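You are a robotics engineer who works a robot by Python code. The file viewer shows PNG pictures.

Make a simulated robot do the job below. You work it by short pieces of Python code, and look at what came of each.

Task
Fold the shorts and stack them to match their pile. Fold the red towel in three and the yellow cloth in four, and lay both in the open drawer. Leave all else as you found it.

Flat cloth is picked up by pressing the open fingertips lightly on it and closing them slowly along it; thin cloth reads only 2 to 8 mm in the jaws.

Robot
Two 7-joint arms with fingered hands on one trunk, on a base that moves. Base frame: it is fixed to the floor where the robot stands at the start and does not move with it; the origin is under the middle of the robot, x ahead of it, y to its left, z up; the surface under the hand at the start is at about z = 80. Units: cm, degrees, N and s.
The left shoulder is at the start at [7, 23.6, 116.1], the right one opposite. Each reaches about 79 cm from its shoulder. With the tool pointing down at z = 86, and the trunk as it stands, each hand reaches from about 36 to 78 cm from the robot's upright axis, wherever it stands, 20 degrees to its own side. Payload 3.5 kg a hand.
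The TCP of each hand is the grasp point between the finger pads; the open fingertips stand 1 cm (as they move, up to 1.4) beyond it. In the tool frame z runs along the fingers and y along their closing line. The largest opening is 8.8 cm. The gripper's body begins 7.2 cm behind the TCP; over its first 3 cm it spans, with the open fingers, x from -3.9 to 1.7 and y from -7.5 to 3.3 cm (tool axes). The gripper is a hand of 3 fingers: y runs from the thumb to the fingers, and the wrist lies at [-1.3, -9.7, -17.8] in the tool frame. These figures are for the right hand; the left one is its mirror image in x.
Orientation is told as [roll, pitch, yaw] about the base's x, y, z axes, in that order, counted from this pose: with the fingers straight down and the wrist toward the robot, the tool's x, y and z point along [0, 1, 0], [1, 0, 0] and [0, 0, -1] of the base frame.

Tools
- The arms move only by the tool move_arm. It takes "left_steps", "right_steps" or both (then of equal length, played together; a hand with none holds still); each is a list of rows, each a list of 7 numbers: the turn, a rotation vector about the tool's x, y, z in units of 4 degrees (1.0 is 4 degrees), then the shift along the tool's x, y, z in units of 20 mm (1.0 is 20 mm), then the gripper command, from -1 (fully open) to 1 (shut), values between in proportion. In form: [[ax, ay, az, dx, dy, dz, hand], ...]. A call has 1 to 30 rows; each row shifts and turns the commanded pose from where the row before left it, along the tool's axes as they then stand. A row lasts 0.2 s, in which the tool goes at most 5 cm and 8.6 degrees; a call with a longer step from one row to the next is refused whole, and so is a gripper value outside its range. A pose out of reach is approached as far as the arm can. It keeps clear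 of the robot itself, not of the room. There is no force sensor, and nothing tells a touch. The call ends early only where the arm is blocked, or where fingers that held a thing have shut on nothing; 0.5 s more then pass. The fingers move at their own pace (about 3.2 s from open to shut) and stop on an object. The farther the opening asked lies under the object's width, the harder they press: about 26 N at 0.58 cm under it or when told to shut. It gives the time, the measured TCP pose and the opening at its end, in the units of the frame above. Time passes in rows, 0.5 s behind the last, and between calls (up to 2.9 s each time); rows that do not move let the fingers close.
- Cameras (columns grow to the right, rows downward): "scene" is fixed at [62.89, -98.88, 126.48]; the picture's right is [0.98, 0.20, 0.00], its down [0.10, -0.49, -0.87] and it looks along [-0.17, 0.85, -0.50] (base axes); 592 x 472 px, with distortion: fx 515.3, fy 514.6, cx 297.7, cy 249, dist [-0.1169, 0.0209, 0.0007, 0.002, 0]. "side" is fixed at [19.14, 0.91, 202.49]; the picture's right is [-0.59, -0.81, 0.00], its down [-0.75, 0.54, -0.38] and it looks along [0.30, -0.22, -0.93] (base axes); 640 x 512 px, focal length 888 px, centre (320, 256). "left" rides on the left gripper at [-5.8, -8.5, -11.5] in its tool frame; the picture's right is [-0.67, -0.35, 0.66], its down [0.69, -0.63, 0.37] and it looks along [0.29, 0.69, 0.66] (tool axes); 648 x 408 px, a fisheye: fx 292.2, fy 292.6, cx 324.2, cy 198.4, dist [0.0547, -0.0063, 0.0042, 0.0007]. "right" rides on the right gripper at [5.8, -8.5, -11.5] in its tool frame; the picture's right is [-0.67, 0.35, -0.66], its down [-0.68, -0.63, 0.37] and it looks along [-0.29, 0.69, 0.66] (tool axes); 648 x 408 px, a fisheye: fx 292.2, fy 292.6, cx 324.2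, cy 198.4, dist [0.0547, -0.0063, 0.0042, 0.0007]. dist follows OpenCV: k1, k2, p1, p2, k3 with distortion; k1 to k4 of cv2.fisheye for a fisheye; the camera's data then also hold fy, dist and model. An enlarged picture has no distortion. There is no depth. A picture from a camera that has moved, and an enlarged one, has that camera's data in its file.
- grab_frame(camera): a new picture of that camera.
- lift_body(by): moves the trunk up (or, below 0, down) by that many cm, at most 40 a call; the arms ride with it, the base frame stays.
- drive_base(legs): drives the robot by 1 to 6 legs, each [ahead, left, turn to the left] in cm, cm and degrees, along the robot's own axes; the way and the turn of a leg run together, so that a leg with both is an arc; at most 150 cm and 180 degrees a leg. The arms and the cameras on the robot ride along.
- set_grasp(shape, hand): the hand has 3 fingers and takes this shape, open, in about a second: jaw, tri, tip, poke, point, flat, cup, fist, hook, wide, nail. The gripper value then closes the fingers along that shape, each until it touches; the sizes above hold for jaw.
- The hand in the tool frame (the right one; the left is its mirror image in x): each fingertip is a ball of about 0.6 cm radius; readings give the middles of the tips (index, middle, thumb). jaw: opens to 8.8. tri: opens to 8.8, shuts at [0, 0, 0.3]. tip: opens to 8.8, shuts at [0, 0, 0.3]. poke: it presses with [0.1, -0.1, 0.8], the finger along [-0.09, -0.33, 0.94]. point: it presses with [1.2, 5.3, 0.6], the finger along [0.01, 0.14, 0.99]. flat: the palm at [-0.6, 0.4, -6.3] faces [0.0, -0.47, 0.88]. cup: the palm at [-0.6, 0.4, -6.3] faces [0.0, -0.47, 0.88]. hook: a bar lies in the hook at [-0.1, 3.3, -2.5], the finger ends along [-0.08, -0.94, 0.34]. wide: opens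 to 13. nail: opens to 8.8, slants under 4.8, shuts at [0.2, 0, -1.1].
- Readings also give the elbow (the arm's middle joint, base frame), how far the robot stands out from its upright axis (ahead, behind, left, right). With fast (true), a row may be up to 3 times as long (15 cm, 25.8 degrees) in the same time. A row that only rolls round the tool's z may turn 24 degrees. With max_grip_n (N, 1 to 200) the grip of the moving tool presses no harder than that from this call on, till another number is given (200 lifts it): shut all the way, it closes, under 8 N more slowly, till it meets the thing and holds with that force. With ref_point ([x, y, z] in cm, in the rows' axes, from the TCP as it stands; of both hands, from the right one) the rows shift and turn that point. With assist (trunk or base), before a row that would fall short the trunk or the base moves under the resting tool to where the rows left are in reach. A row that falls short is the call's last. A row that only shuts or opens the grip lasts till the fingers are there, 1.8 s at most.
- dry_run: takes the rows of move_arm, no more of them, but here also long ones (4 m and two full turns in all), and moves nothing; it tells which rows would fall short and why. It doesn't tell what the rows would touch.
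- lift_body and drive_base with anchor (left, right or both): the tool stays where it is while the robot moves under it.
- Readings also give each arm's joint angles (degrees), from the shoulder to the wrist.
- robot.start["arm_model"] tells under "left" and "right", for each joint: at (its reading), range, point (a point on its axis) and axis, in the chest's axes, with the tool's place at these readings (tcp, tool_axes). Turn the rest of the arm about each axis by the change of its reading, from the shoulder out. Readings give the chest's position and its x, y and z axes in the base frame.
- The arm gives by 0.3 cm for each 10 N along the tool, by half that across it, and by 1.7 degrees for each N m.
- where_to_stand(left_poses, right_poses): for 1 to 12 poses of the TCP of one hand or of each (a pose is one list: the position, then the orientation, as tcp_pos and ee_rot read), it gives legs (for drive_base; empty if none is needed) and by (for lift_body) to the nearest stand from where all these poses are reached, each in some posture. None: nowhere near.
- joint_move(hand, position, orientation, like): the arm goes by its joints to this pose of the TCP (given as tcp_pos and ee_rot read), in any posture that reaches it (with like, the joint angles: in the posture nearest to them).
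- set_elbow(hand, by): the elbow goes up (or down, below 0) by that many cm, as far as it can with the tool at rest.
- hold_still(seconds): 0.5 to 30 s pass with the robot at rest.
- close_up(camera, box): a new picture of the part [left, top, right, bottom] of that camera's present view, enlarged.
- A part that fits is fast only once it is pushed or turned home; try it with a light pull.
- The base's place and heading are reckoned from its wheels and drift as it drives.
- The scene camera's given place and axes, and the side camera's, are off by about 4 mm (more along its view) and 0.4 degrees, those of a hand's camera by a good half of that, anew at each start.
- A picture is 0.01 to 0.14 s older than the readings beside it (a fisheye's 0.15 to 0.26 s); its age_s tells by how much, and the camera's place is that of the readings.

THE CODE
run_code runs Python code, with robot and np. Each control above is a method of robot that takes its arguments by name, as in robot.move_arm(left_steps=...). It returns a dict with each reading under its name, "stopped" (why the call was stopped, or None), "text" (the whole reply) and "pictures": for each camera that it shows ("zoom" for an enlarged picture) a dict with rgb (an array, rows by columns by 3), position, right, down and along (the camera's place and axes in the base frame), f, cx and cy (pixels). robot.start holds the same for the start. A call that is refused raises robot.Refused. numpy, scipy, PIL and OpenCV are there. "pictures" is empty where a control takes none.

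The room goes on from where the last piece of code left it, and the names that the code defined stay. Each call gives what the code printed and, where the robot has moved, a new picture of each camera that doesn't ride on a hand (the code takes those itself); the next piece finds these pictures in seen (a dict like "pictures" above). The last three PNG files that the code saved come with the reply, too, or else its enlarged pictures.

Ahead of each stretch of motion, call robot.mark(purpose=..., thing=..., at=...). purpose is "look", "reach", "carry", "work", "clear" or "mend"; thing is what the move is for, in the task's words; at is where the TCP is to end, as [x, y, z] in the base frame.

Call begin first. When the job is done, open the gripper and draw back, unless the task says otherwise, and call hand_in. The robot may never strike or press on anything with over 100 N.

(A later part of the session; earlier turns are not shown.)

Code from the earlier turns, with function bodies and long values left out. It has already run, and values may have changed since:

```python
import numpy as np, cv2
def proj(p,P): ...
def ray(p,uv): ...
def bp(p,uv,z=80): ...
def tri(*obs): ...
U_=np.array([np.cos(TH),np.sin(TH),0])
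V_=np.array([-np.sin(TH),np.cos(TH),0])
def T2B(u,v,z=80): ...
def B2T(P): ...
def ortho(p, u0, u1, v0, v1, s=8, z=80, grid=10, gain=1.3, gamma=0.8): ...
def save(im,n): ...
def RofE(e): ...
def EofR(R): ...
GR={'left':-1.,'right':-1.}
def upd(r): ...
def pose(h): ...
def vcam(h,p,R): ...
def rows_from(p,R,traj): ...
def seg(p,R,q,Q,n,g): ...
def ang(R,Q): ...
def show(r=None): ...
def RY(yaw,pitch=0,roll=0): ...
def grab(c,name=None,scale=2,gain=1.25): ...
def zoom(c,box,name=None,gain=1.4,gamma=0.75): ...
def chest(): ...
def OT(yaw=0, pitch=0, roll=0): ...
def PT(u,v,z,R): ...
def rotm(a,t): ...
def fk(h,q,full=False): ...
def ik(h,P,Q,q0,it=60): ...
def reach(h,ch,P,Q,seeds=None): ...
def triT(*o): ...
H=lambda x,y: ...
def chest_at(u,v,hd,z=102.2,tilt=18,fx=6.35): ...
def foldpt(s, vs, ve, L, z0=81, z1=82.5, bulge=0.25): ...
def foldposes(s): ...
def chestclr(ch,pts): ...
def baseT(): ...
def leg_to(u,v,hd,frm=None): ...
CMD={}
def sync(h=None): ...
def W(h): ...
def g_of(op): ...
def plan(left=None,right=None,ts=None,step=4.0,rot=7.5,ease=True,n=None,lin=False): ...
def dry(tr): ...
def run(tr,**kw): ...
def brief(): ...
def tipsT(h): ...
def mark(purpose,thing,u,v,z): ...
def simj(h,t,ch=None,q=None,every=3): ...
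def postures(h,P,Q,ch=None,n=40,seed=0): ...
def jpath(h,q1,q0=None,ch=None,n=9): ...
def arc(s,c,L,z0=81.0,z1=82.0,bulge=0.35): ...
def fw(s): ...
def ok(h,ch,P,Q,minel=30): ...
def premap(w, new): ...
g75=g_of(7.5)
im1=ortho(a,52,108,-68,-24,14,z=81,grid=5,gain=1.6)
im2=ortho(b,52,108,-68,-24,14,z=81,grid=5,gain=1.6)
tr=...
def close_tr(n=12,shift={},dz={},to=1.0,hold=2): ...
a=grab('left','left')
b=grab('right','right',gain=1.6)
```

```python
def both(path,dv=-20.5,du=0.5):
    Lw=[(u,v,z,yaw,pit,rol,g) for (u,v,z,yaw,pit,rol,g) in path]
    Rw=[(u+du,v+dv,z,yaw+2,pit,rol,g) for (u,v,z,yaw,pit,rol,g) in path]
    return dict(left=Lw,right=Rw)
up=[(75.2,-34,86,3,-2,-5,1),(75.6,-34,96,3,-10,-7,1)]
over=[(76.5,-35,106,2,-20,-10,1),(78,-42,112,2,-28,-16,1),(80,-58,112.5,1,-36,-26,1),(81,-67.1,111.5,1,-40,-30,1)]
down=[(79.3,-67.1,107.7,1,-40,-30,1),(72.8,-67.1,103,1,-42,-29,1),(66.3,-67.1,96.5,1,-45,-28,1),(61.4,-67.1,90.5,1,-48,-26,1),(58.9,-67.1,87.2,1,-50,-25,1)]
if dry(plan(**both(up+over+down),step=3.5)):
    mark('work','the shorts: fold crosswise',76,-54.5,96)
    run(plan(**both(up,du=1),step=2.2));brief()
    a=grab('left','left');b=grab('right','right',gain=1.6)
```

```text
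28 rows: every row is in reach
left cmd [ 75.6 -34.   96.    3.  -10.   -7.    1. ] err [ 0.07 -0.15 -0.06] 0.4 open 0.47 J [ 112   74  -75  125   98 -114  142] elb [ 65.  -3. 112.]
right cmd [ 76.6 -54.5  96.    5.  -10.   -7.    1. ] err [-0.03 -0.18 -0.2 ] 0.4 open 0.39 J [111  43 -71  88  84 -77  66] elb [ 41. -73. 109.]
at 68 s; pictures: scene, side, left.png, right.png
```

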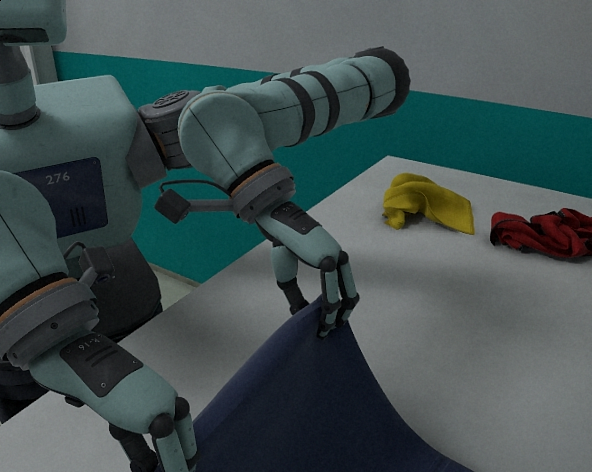

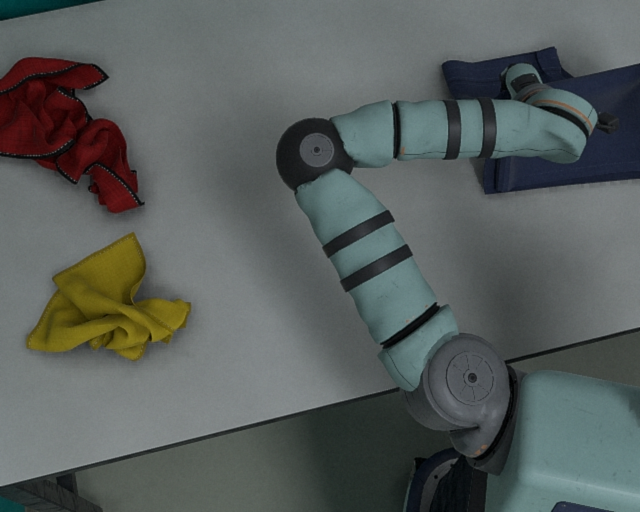

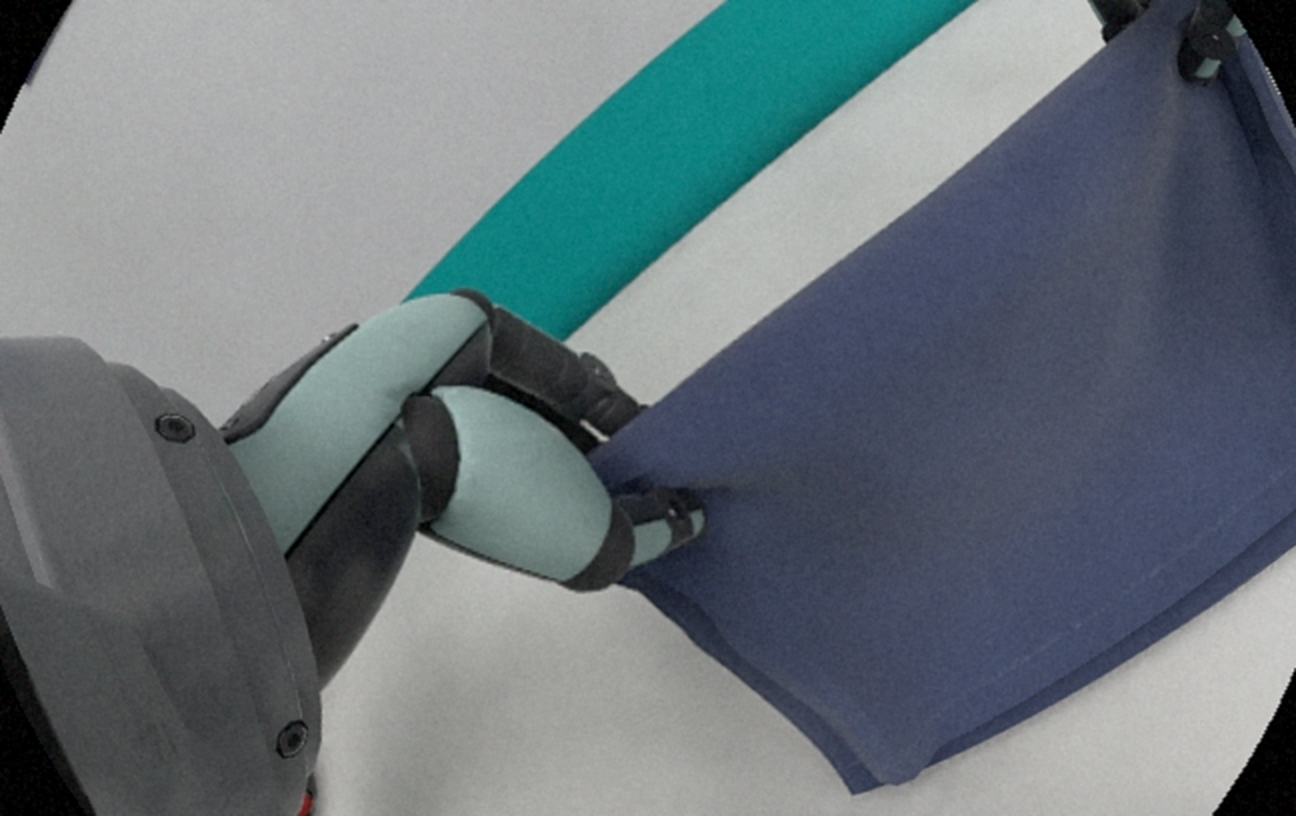

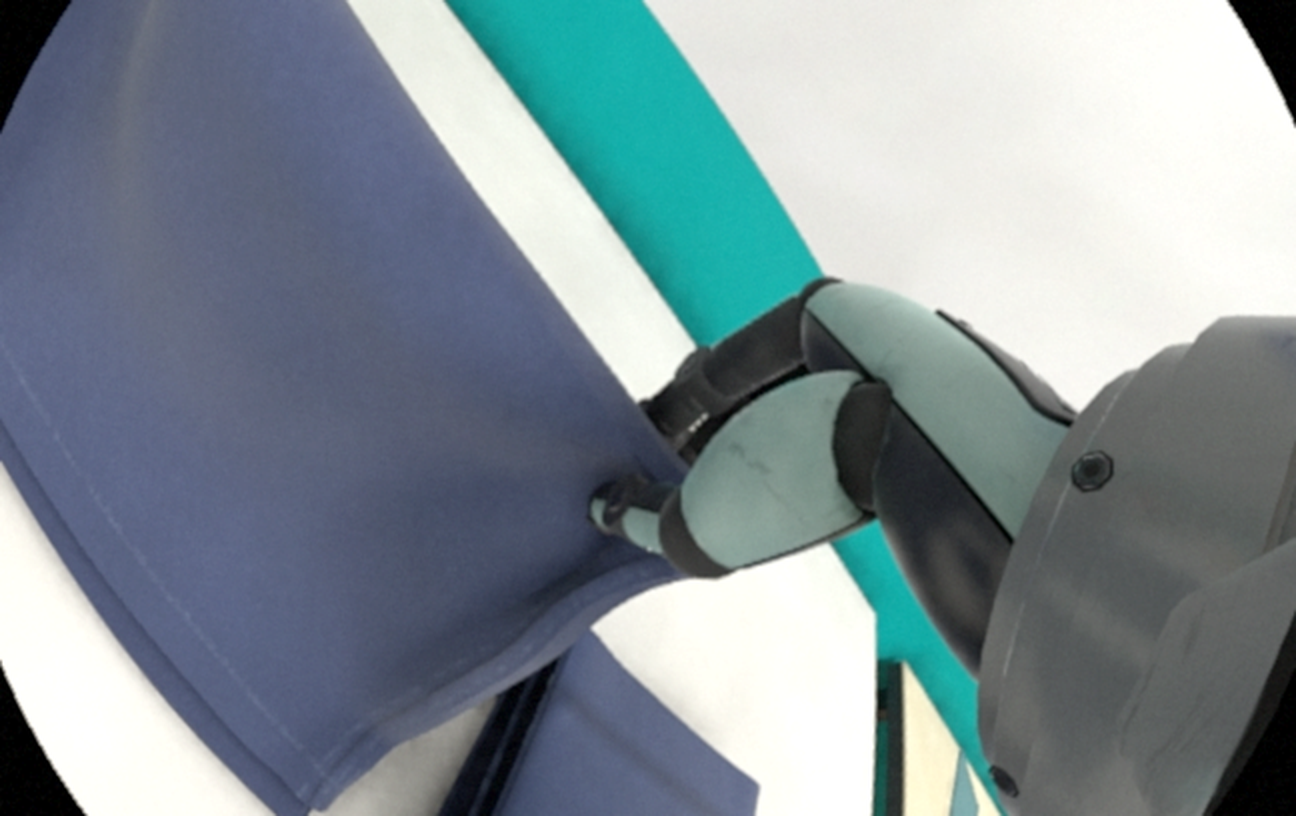

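```python
mark('carry','the shorts: to their pile',81.5,-87.6,111.5)
run(plan(**both(over),step=2.6));brief()
a=grab('left','left');b=grab('right','right',gain=1.3)
```

```text
left cmd [ 81.  -67.1 111.5   1.  -40.  -30.    1. ] err [-0.01 -0.45 -0.11] 0.3 open 0.43 J [123  22 -73  61  49 -83 124] elb [ 61. -29. 112.]
right cmd [ 81.5 -87.6 111.5   3.  -40.  -30.    1. ] err [-0.04 -0.35 -0.21] 0.4 open 0.27 J [108  58 -64  60  58 -39  30] elb [ 35. -79. 109.]
at 73 s; pictures: scene, side, left.png, right.png
```

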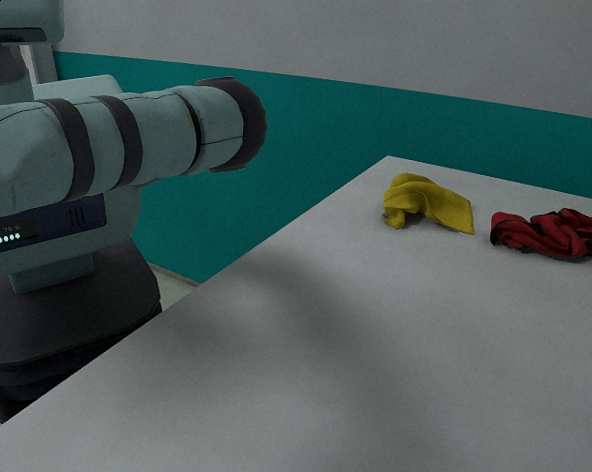

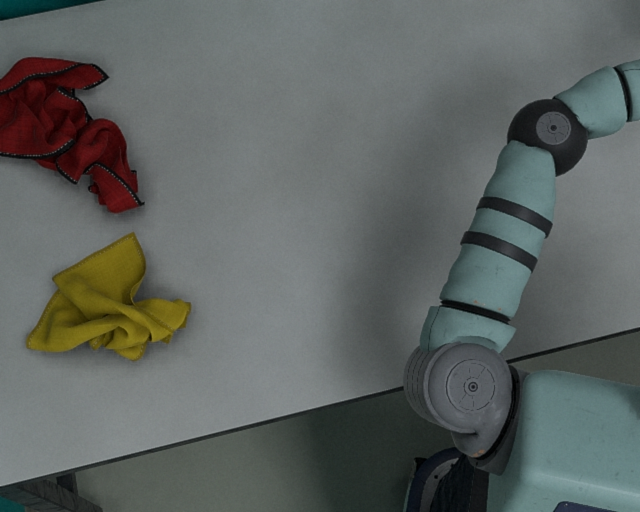

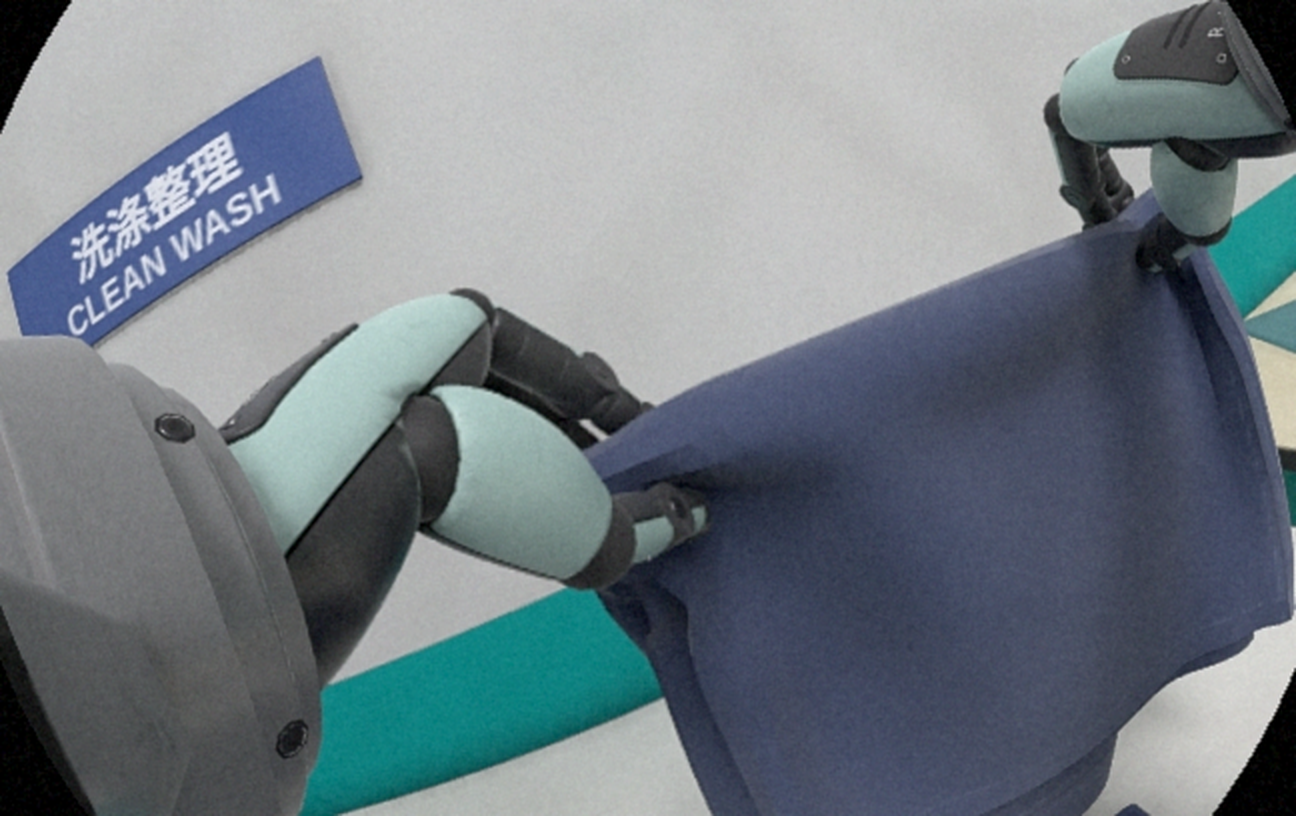

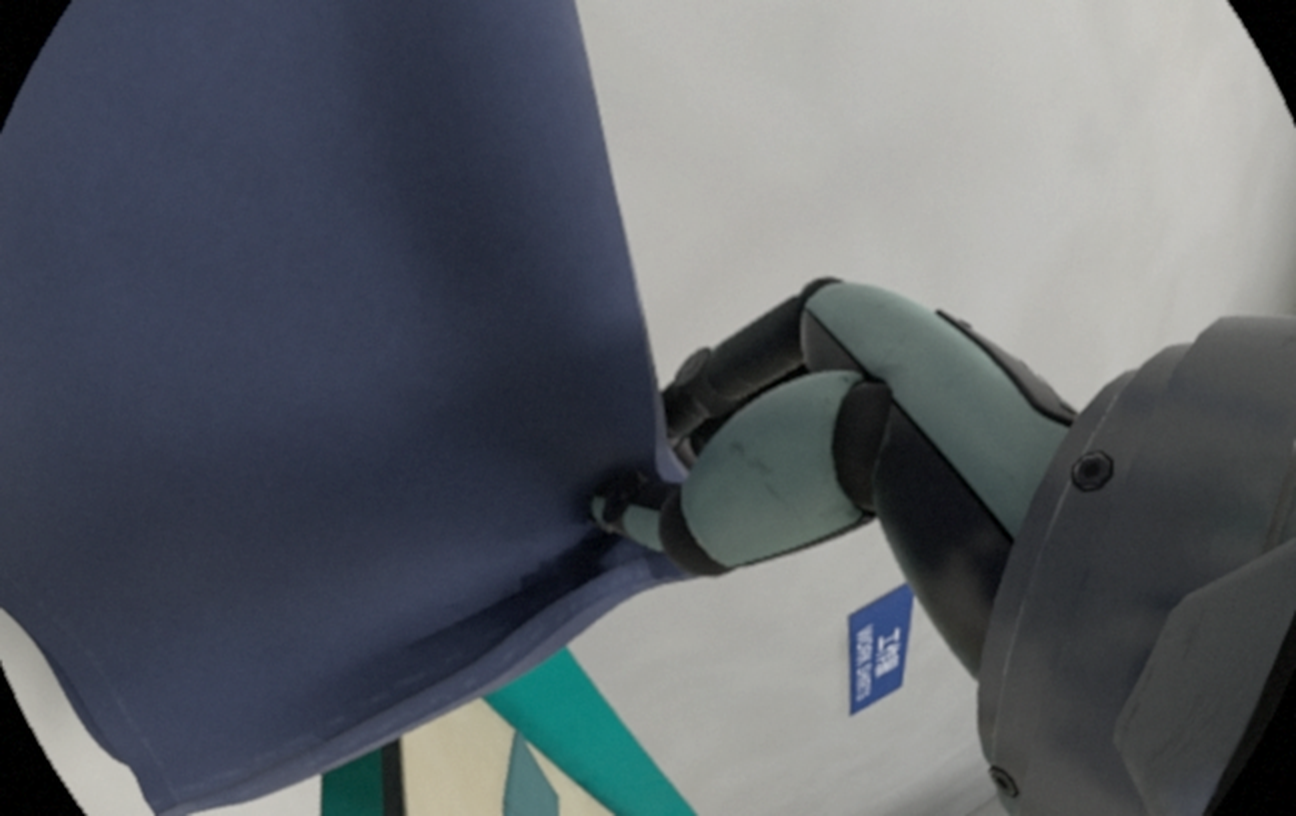

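```python
print('pile waist R',B2T(bp(a,[H(1133,804)],83.8)))
def on_u(p,uv,u):
    d=ray(p,uv);t=(u-p['position']@U_)/(d@U_);return B2T(p['position']+d*t[:,None])
for u in (81,83,85): print(u,on_u(a,[H(1110,775),H(1292,620),H(712,810)],u).round(1).tolist())
print('hem corner',triT((a,H(1292,620)),(b,H(165,812))))
```

```text
pile waist R [[ 82.27 -82.79  83.8 ]]
81 [[81.0, -80.1, 90.2], [81.0, -95.6, 88.1], [81.0, -64.5, 101.2]]
83 [[83.0, -81.8, 86.7], [83.0, -99.4, 84.4], [83.0, -64.2, 99.3]]
85 [[85.0, -83.5, 83.3], [85.0, -103.2, 80.7], [85.0, -63.8, 97.3]]
hem corner ([79.0, -91.5, 92.1], [0.15, 0.15])
at 73 s; pictures: none, as the robot has not moved
```

```python
down=[(79.3,-66.7,108.5,1,-40,-30,1),(73,-66.7,103.6,1,-42,-28,1),(66.3,-66.7,97,1,-44,-24,1),(61.2,-66.7,91,1,-45,-20,1)]
tr=plan(**both(down),step=2.0)
if dry(tr):
    mark('carry','the shorts: onto their pile',59,-87.2,87)
    run(tr);brief()
    a=grab('left','left');b=grab('right','right',gain=1.5)
```

```text
16 rows: every row is in reach
left cmd [ 61.2 -66.7  91.    1.  -45.  -20.    1. ] err [ 0.09 -0.14 -0.16] 0.2 open 0.39 J [  97    0  -72   82   46 -143  159] elb [ 57. -35.  95.]
right cmd [ 61.7 -87.2  91.    3.  -45.  -20.    1. ] err [ 0.01 -0.12 -0.29] 0.3 open 0.27 J [ 44  87 -33 110   0 -26  87] elb [ 14. -85. 100.]
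at 79 s; pictures: scene, side, left.png, right.png
```

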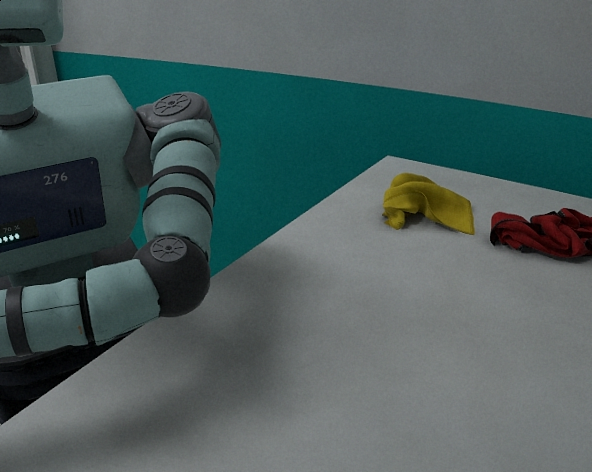

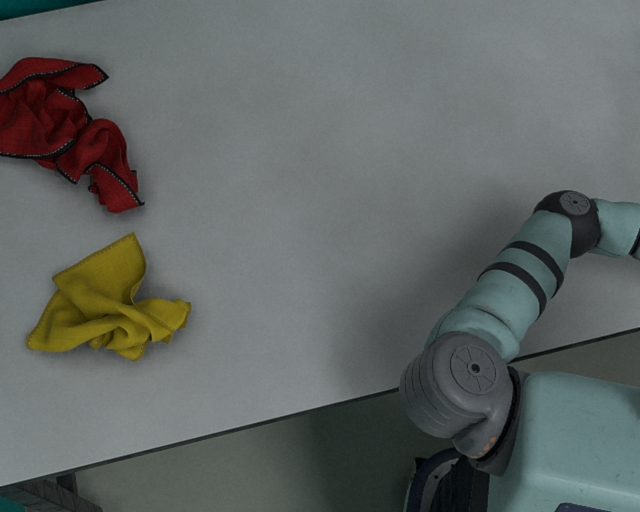

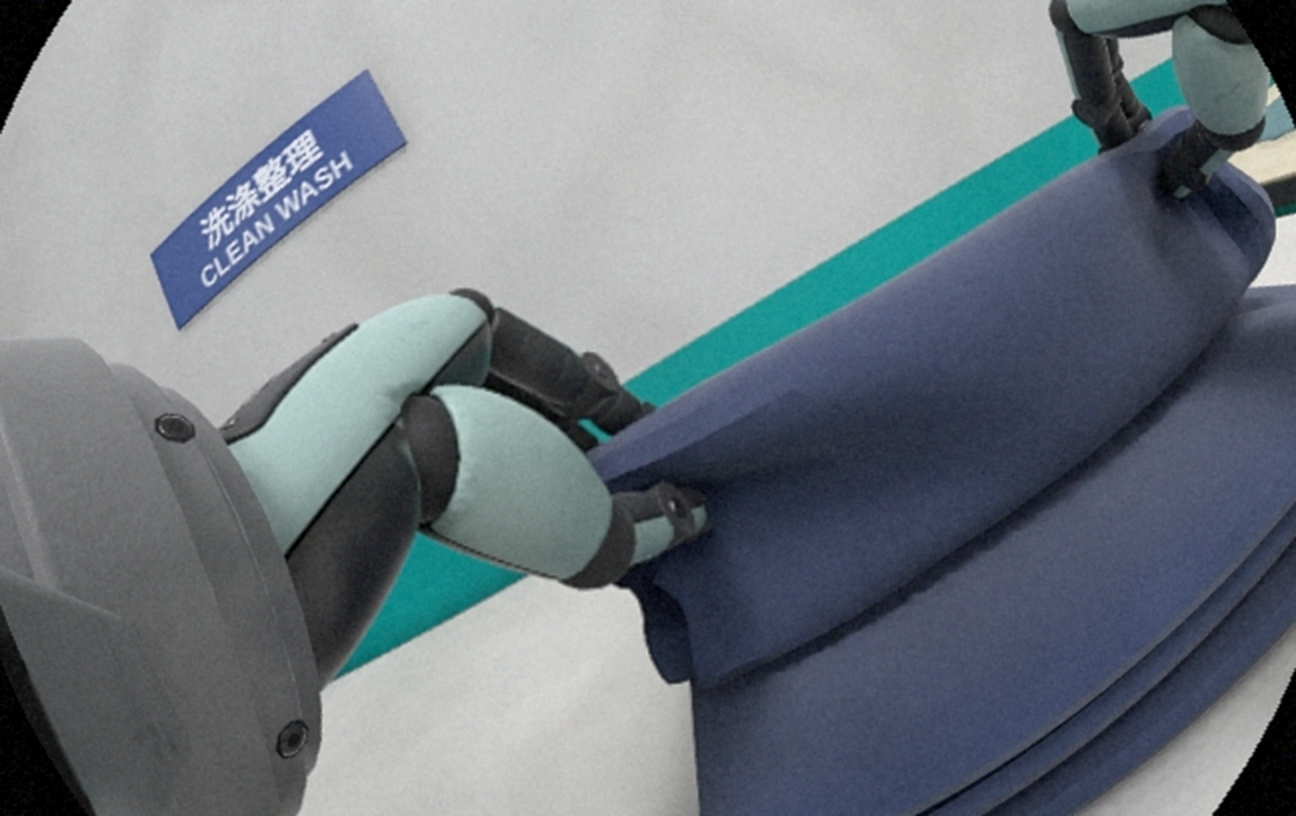

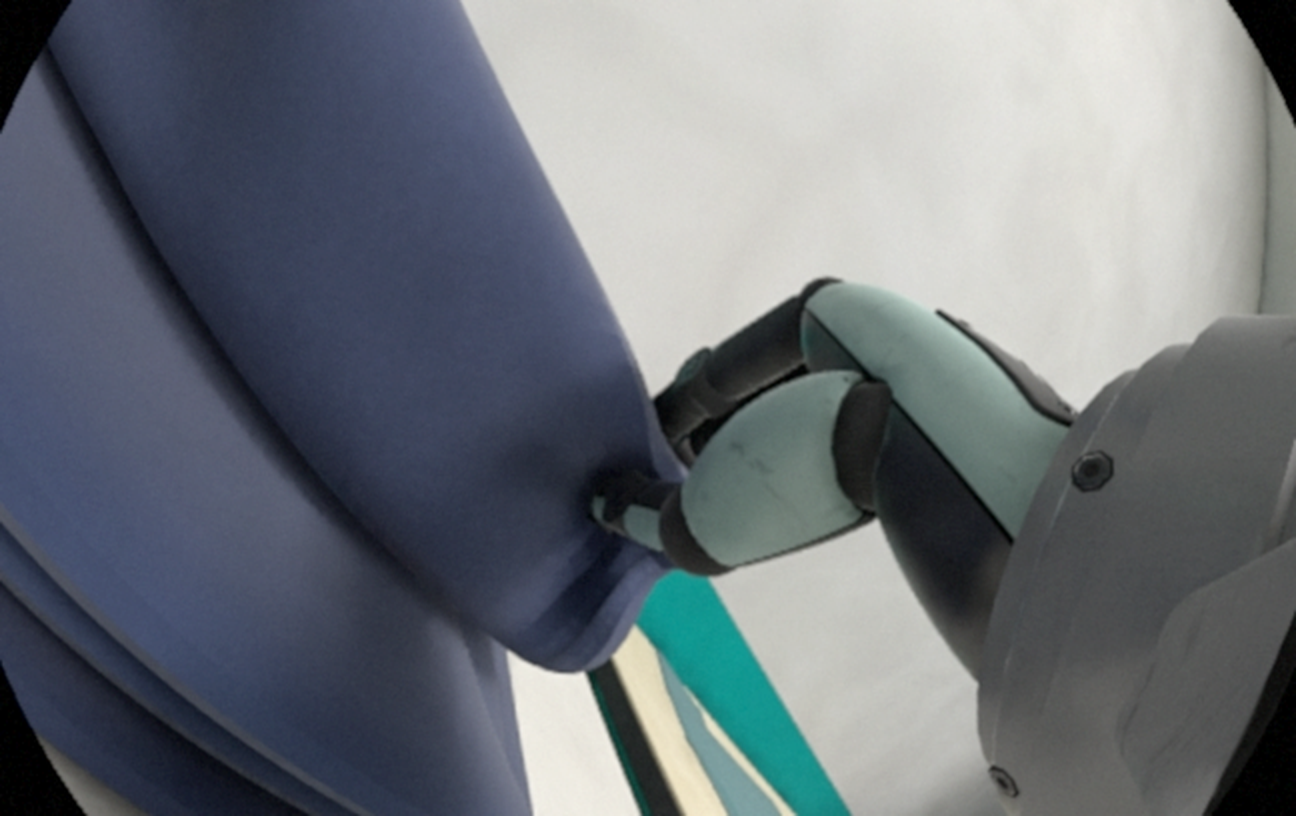

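```python
print('cams',B2T(a['position']),B2T(b['position']))
for z in(83.6,84.2,84.8):
    print(z,'front L',B2T(bp(a,[H(925,810),H(1100,690),H(1290,505)],z))[:,:2].round(1).tolist(),'front R',B2T(bp(b,[H(5,515),H(170,680),H(360,810)],z))[:,:2].round(1).tolist())
    print('   left edge',B2T(bp(a,[H(691,690),H(698,810)],z))[:,:2].round(1).tolist(),'contact',B2T(bp(a,[H(700,686),H(950,570),H(1230,315)],z))[:,:2].round(1).tolist(),B2T(bp(b,[H(170,270),H(400,565)],z))[:,:2].round(1).tolist())
def on_v(p,uv,v):
    d=ray(p,uv);t=(v-p['position']@V_)/(d@V_);return B2T(p['position']+d*t[:,None])
print('crest near R hand',on_v(a,[H(1175,108)],-87.3),'outer edge',on_u(a,[H(1272,225)],63.5),on_u(b,[H(580,670)],63.5),triT((a,H(1262,260)),(b,H(585,668))))
print('left fold edge',on_u(a,[H(645,640),H(672,682)],64),on_u(a,[H(645,640),H(672,682)],66))
print(tipsT('left'),tipsT('right'))
```

```text
cams [ 46.19 -68.58  93.92] [ 48.97 -78.56  90.85]
83.6 front L [[55.4, -68.5], [55.5, -72.9], [55.5, -79.8]] front R [[55.4, -78.4], [55.4, -81.7], [55.5, -85.9]]
   left edge [[65.5, -63.2], [59.0, -63.2]] contact [[65.5, -63.6], [63.5, -73.1], [65.0, -90.6]] [[64.6, -76.2], [64.7, -87.0]]
84.2 front L [[54.9, -68.5], [54.9, -72.7], [55.0, -79.1]] front R [[54.9, -78.4], [54.9, -81.4], [55.0, -85.3]]
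   left edge [[64.4, -63.5], [58.3, -63.5]] contact [[64.3, -63.9], [62.5, -72.8], [63.9, -89.3]] [[63.3, -76.4], [63.4, -86.3]]
84.8 front L [[54.4, -68.5], [54.4, -72.4], [54.4, -78.5]] front R [[54.4, -78.4], [54.4, -81.2], [54.4, -84.7]]
   left edge [[63.2, -63.8], [57.5, -63.9]] contact [[63.2, -64.2], [61.5, -72.5], [62.8, -88.0]] [[62.0, -76.6], [62.1, -85.6]]
crest near R hand [[ 60.46 -87.3   92.76]] outer edge [[ 63.5  -94.05  86.04]] [[ 63.5  -93.7   86.16]] ([63.8, -93.4, 85.6], [0.83, 0.83])
left fold edge [[ 64.   -63.29  86.83]
 [ 64.   -63.23  85.  ]] [[ 66.   -62.69  86.03]
 [ 66.   -62.63  84.  ]]
[[ 62.25 -67.51  91.56]
 [ 62.29 -65.97  90.99]
 [ 60.95 -67.17  90.48]] [[ 62.79 -86.93  91.09]
 [ 62.42 -88.31  91.35]
 [ 61.54 -87.33  90.41]]
at 79 s; pictures: none, as the robot has not moved
```

```python
tr=plan(**both([(58.7,-66.7,88.2,0,-48,-17,1),(57.2,-66.7,86.5,0,-50,-15,1)],du=0.2),step=1.5)
g35=g_of(3.5)
ret=[(56.6,-66.7,87.2,0,-50,-15,g_of(2.2)),(55.2,-66.7,87.8,0,-50,-15,g35),(52,-66.5,88.5,0,-48,-15,g_of(4.5))]
if dry(plan(**both([(58.7,-66.7,88.2,0,-48,-17,1),(57.2,-66.7,86.5,0,-50,-15,1)]+ret,du=0.2),step=1.5)):
    run(tr);brief();a=grab('left');b=grab('right')
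    save(np.hstack([a['rgb'],b['rgb']]),'mid')
    mark('clear','the shorts',52,-87,88.5)
    run(plan(**both(ret,du=0.2),step=0.8));brief()
    a=grab('left','left');b=grab('right','right',gain=1.5)
```

```text
10 rows: left hand would fall short: row 9, 10 (row 9: the arm would meet the robot's body; short by 1.3 cm and 1.0 degrees; no clear posture reaches the last pose from here; it does with the base -7.1 cm ahead and -7.1 to the left; it does with the tool turned by [-12.0, -6.0, -6.0] degrees about the base axes; with assist the robot looks for a place from which the rows are in reach)
at 79 s; pictures: scene, side
```

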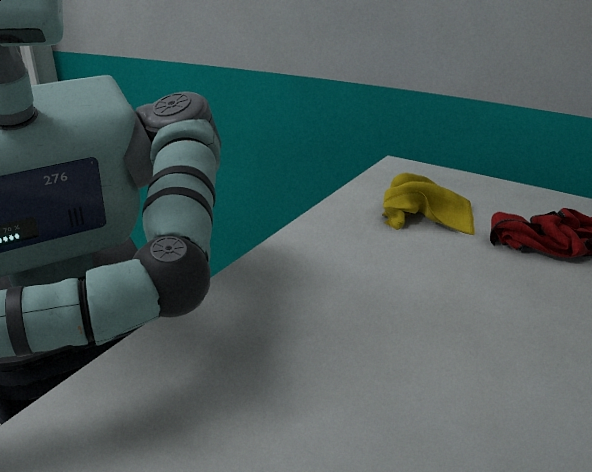

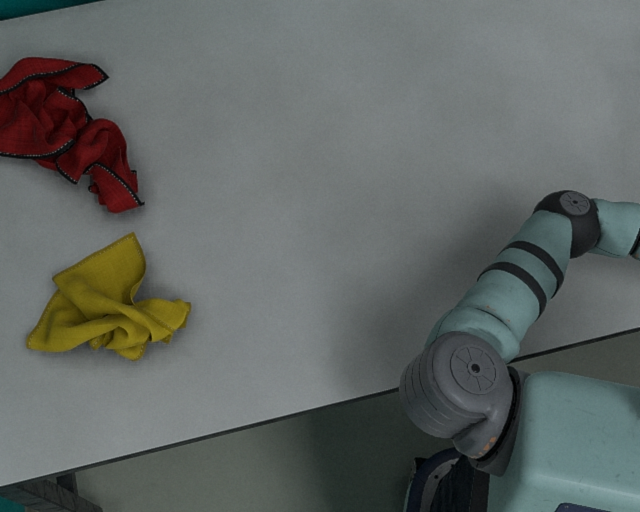

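```python
setd=both([(58.7,-66.7,88.2,0,-48,-18,1),(57.2,-66.7,86.5,0,-50,-17,1)],du=0.2)
ret=dict(left=[(56.6,-66.6,87.2,-2,-50,-17,g_of(2.2)),(55.2,-65.5,87.8,-7,-50,-18,g35),(52.3,-61.5,88.8,-16,-47,-18,g_of(4.5))],
         right=[(56.8,-87.2,87.2,2,-50,-17,g_of(2.2)),(55.4,-87.2,87.8,2,-50,-17,g35),(52.3,-87.5,88.8,2,-47,-16,g_of(4.5))])
if dry(plan(left=setd['left']+ret['left'],right=setd['right']+ret['right'],step=1.0)):
    run(plan(**setd,step=1.5));brief();a=grab('left');b=grab('right')
    save(np.hstack([a['rgb'],b['rgb']]),'mid')
    mark('clear','the shorts',52.3,-87.5,88.8)
    run(plan(**ret,step=0.8));brief()
    a=grab('left','left');b=grab('right','right',gain=1.5)
```

```text
16 rows: every row is in reach
left cmd [ 57.2 -66.7  86.5  -0.  -50.  -17.    1. ] err [ 0.01 -0.08  0.01] 0.1 open 0.43 J [  90   -8  -76   77   39 -149  163] elb [ 53. -36.  91.]
right cmd [ 57.4 -87.2  86.5   2.  -50.  -17.    1. ] err [-0.11 -0.03 -0.02] 0.3 open 0.27 J [ 18  76 -10 111 -22 -17  93] elb [  9. -83.  93.]
left cmd [ 52.3 -61.5  88.8 -16.  -47.  -18.   -0. ] err [ 0.1  -0.09 -0.06] 0.4 open 4.41 J [  81    3  -74  109   31 -146  148] elb [ 57. -30.  88.]
right cmd [ 52.3 -87.5  88.8   2.  -47.  -16.   -0. ] err [ 0.04 -0.11 -0.24] 0.5 open 4.41 J [ -1  84   7 117 -19 -14  97] elb [  4. -82.  98.]
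at 83 s; pictures: scene, side, mid.png, left.png, right.png
```

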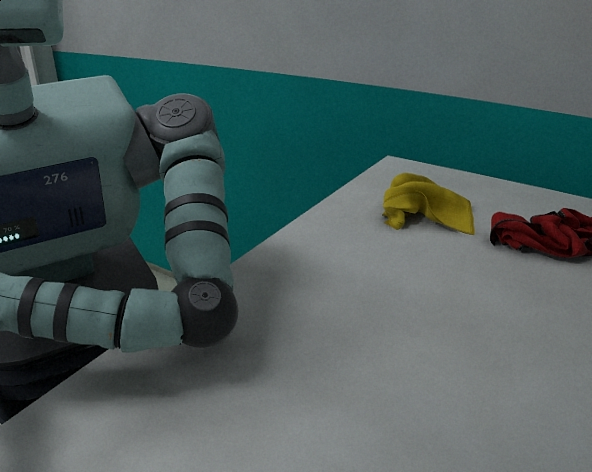

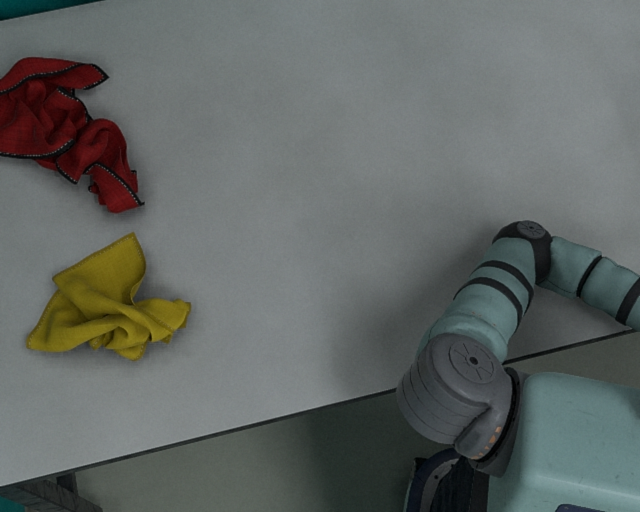

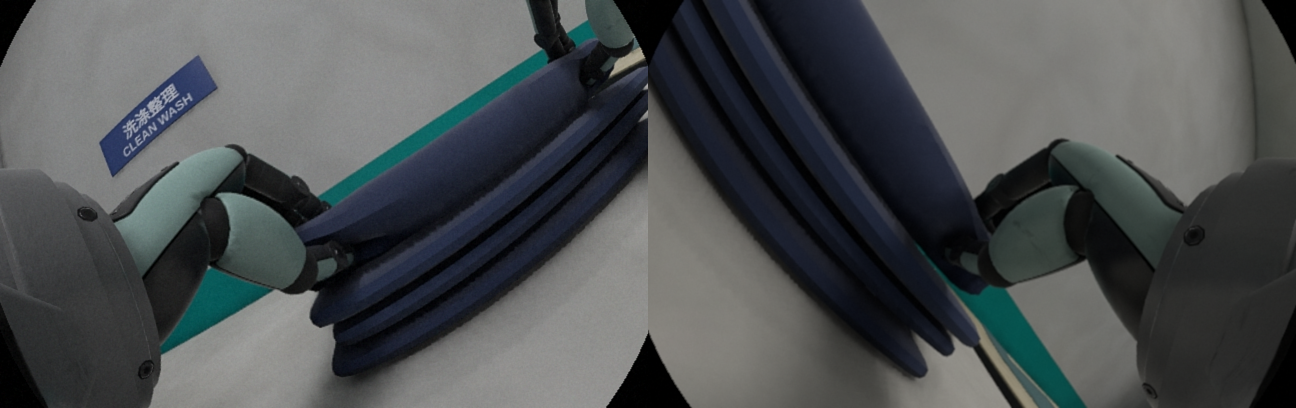

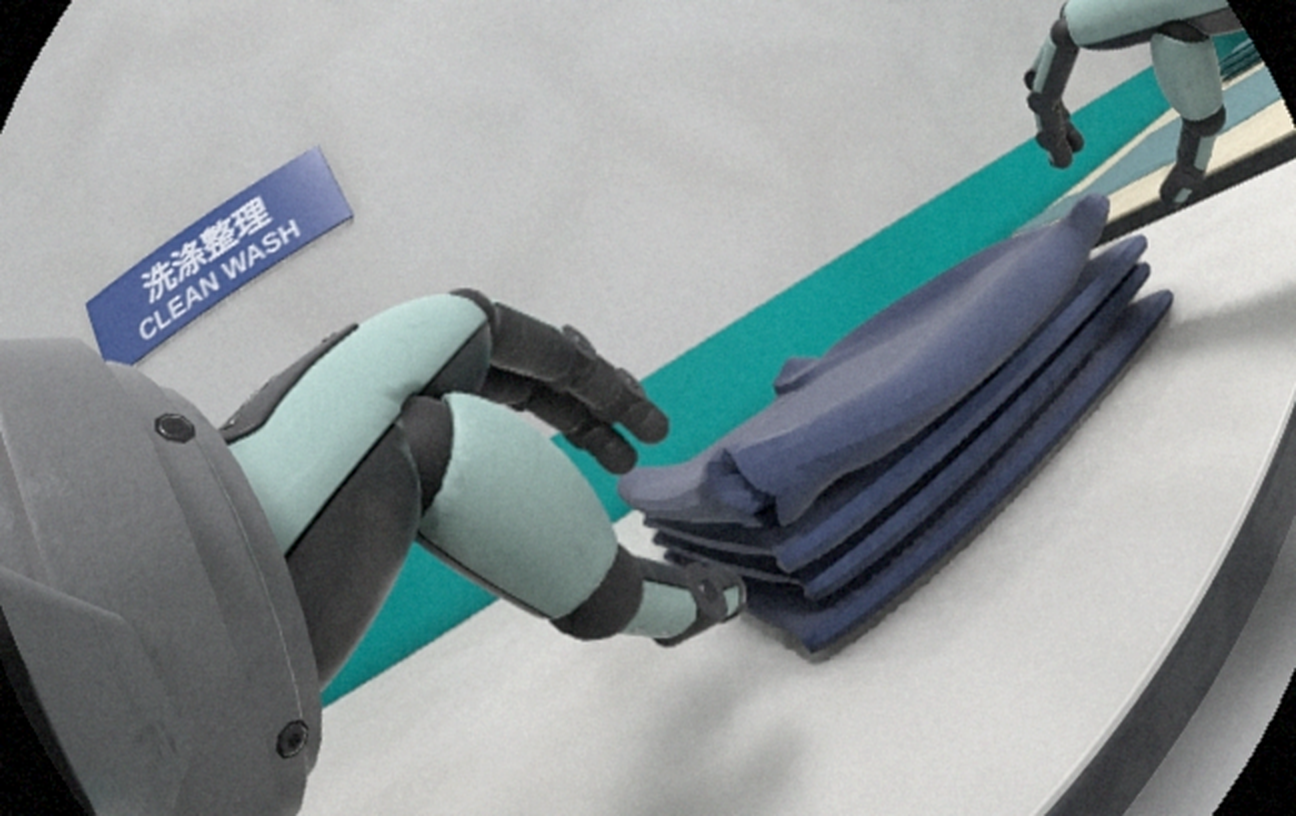

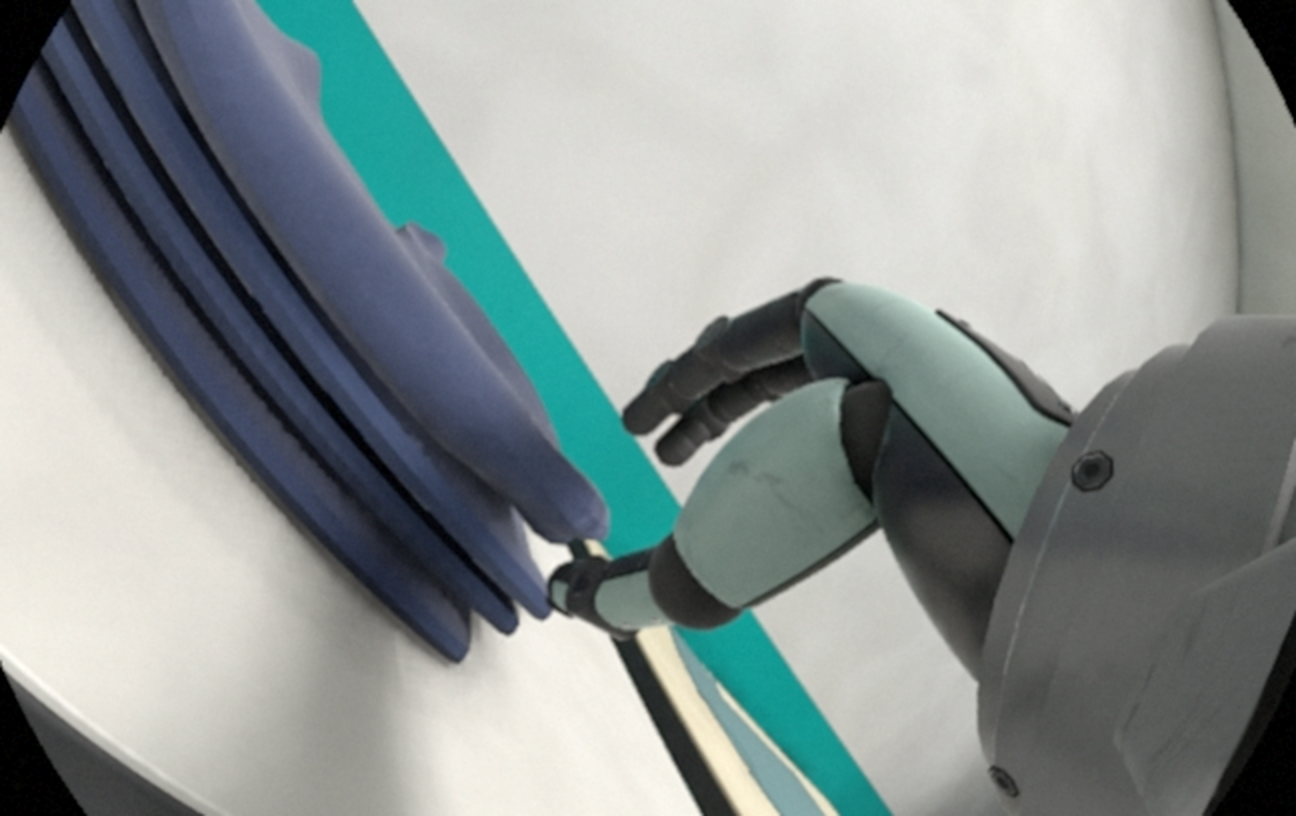

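```python
tr=plan(left=[(54,-58,94,-20,-35,-14,-.3),(62,-52,104,-25,0,0,-1)],right=[(54,-87.5,94,0,-35,-12,-.3),(62,-84,104,-25,0,0,-1)],step=3.5)
simj('right',tr['right'])
if dry(tr):
    mark('clear','the shorts',62,-84,104)
    run(tr);brief()
    a=grab('left','left');b=grab('right','right',gain=1.5)
    im1=ortho(a,48,90,-100,-56,14,z=85,grid=5,gain=1.6);im2=ortho(b,48,90,-100,-56,14,z=85,grid=5,gain=1.6)
    save(np.hstack([im1,im2]),'o1')
```

```text
0 [ 53. -88.  90.] [ -2.  92.   8. 117. -14. -15.  99.] 0.0 [  5. -83. 102.]
3 [ 56. -87.  98.] [  2. 137.  -2. 106.  66.   2.  57.] 0.0 [ 15. -77. 122.]
6 [ 60. -85. 103.] [-14. 145.  24.  82. -53.  42. 170.] 1.7 [ 21. -75. 122.]
8 [ 62. -84. 104.] [ -64.  145.  109.   64. -119.   94.  170.] 2.6 [ 27. -79. 113.]
9 rows: left hand would fall short: row 5, 6, 7, 8, 9 (row 5: the arm would meet the robot's body; short by 2.4 cm and 6.0 degrees; another posture of the arm reaches the last pose; with assist the robot looks for a place from which the rows are in reach)
at 83 s; pictures: scene, side
```

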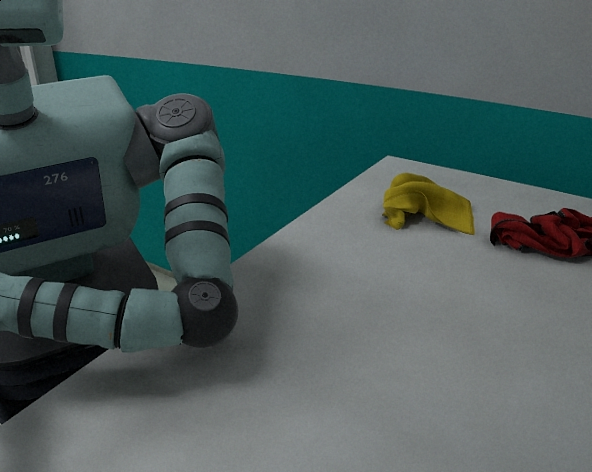

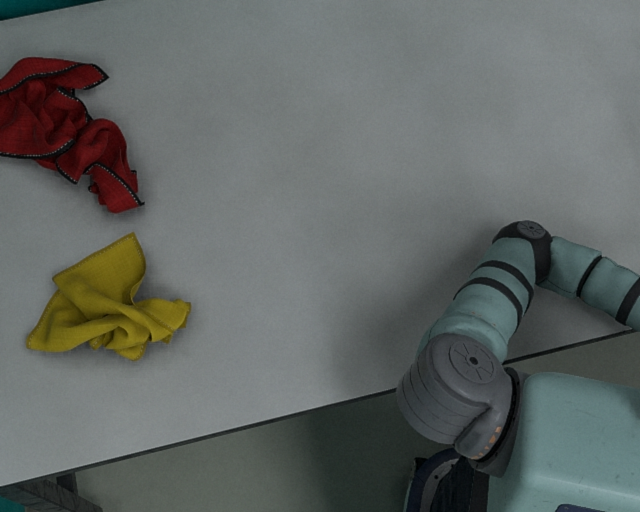

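```python
opts=[dict(left=[(56,-56,93,-25,-35,-14,-.3),(70,-48,100,-35,0,0,-1)],right=[(56,-87.5,94,-3,-42,-14,-.3),(70,-84,99,-15,-25,-5,-.7),(72,-78,101,-20,-5,0,-1)]),
      dict(left=[(56,-54,93,-25,-35,-14,-.3),(72,-44,99,-40,0,0,-1)],right=[(56,-87.5,94,-3,-42,-14,-.3),(70,-84,99,-15,-25,-5,-.7),(72,-78,101,-20,-5,0,-1)])]
for o in opts:
    tr=plan(**o,step=3.5);k=dry(tr)
    if k:break
simj('right',tr['right'],every=2)
if k:
    mark('clear','the shorts',72,-78,101)
    run(tr);brief()
    a=grab('left','left');b=grab('right','right',gain=1.5)
    im1=ortho(a,48,90,-100,-56,14,z=85,grid=5,gain=1.6);im2=ortho(b,48,90,-100,-56,14,z=85,grid=5,gain=1.6)
    save(np.hstack([im1,im2]),'o1')
```

```text
11 rows: every row is in reach
0 [ 53. -88.  90.] [  1.  89.   6. 117. -15. -17.  99.] 0.0 [  5. -83. 100.]
2 [ 57. -87.  95.] [ 39. 102. -26. 116.  18. -25.  86.] 0.0 [ 11. -84. 107.]
4 [ 63. -86.  97.] [ 68.  90. -44. 108.  51. -41.  61.] 0.0 [ 17. -85. 105.]
6 [ 69. -85.  99.] [ 84.  76. -49.  95.  67. -58.  55.] 0.0 [ 25. -84. 104.]
8 [ 72. -81. 100.] [ 96.  66. -53.  84.  84. -77.  57.] 0.0 [ 31. -82. 106.]
10 [ 72. -78. 101.] [104.  60. -56.  76.  96. -89.  61.] 0.0 [ 34. -80. 108.]
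left cmd [ 70. -48. 100. -35.   0.   0.  -1.] err [ 0.17 -0.1  -0.1 ] 0.3 open 8.19 J [  96   37  -35  103  109 -140  110] elb [ 67. -18. 101.]
right cmd [ 72. -78. 101. -20.  -5.   0.  -1.] err [ 0.03 -0.08 -0.26] 0.3 open 8.31 J [104  61 -56  77  96 -89  61] elb [ 34. -80. 108.]
at 87 s; pictures: scene, side, left.png, right.png, o1.png
```

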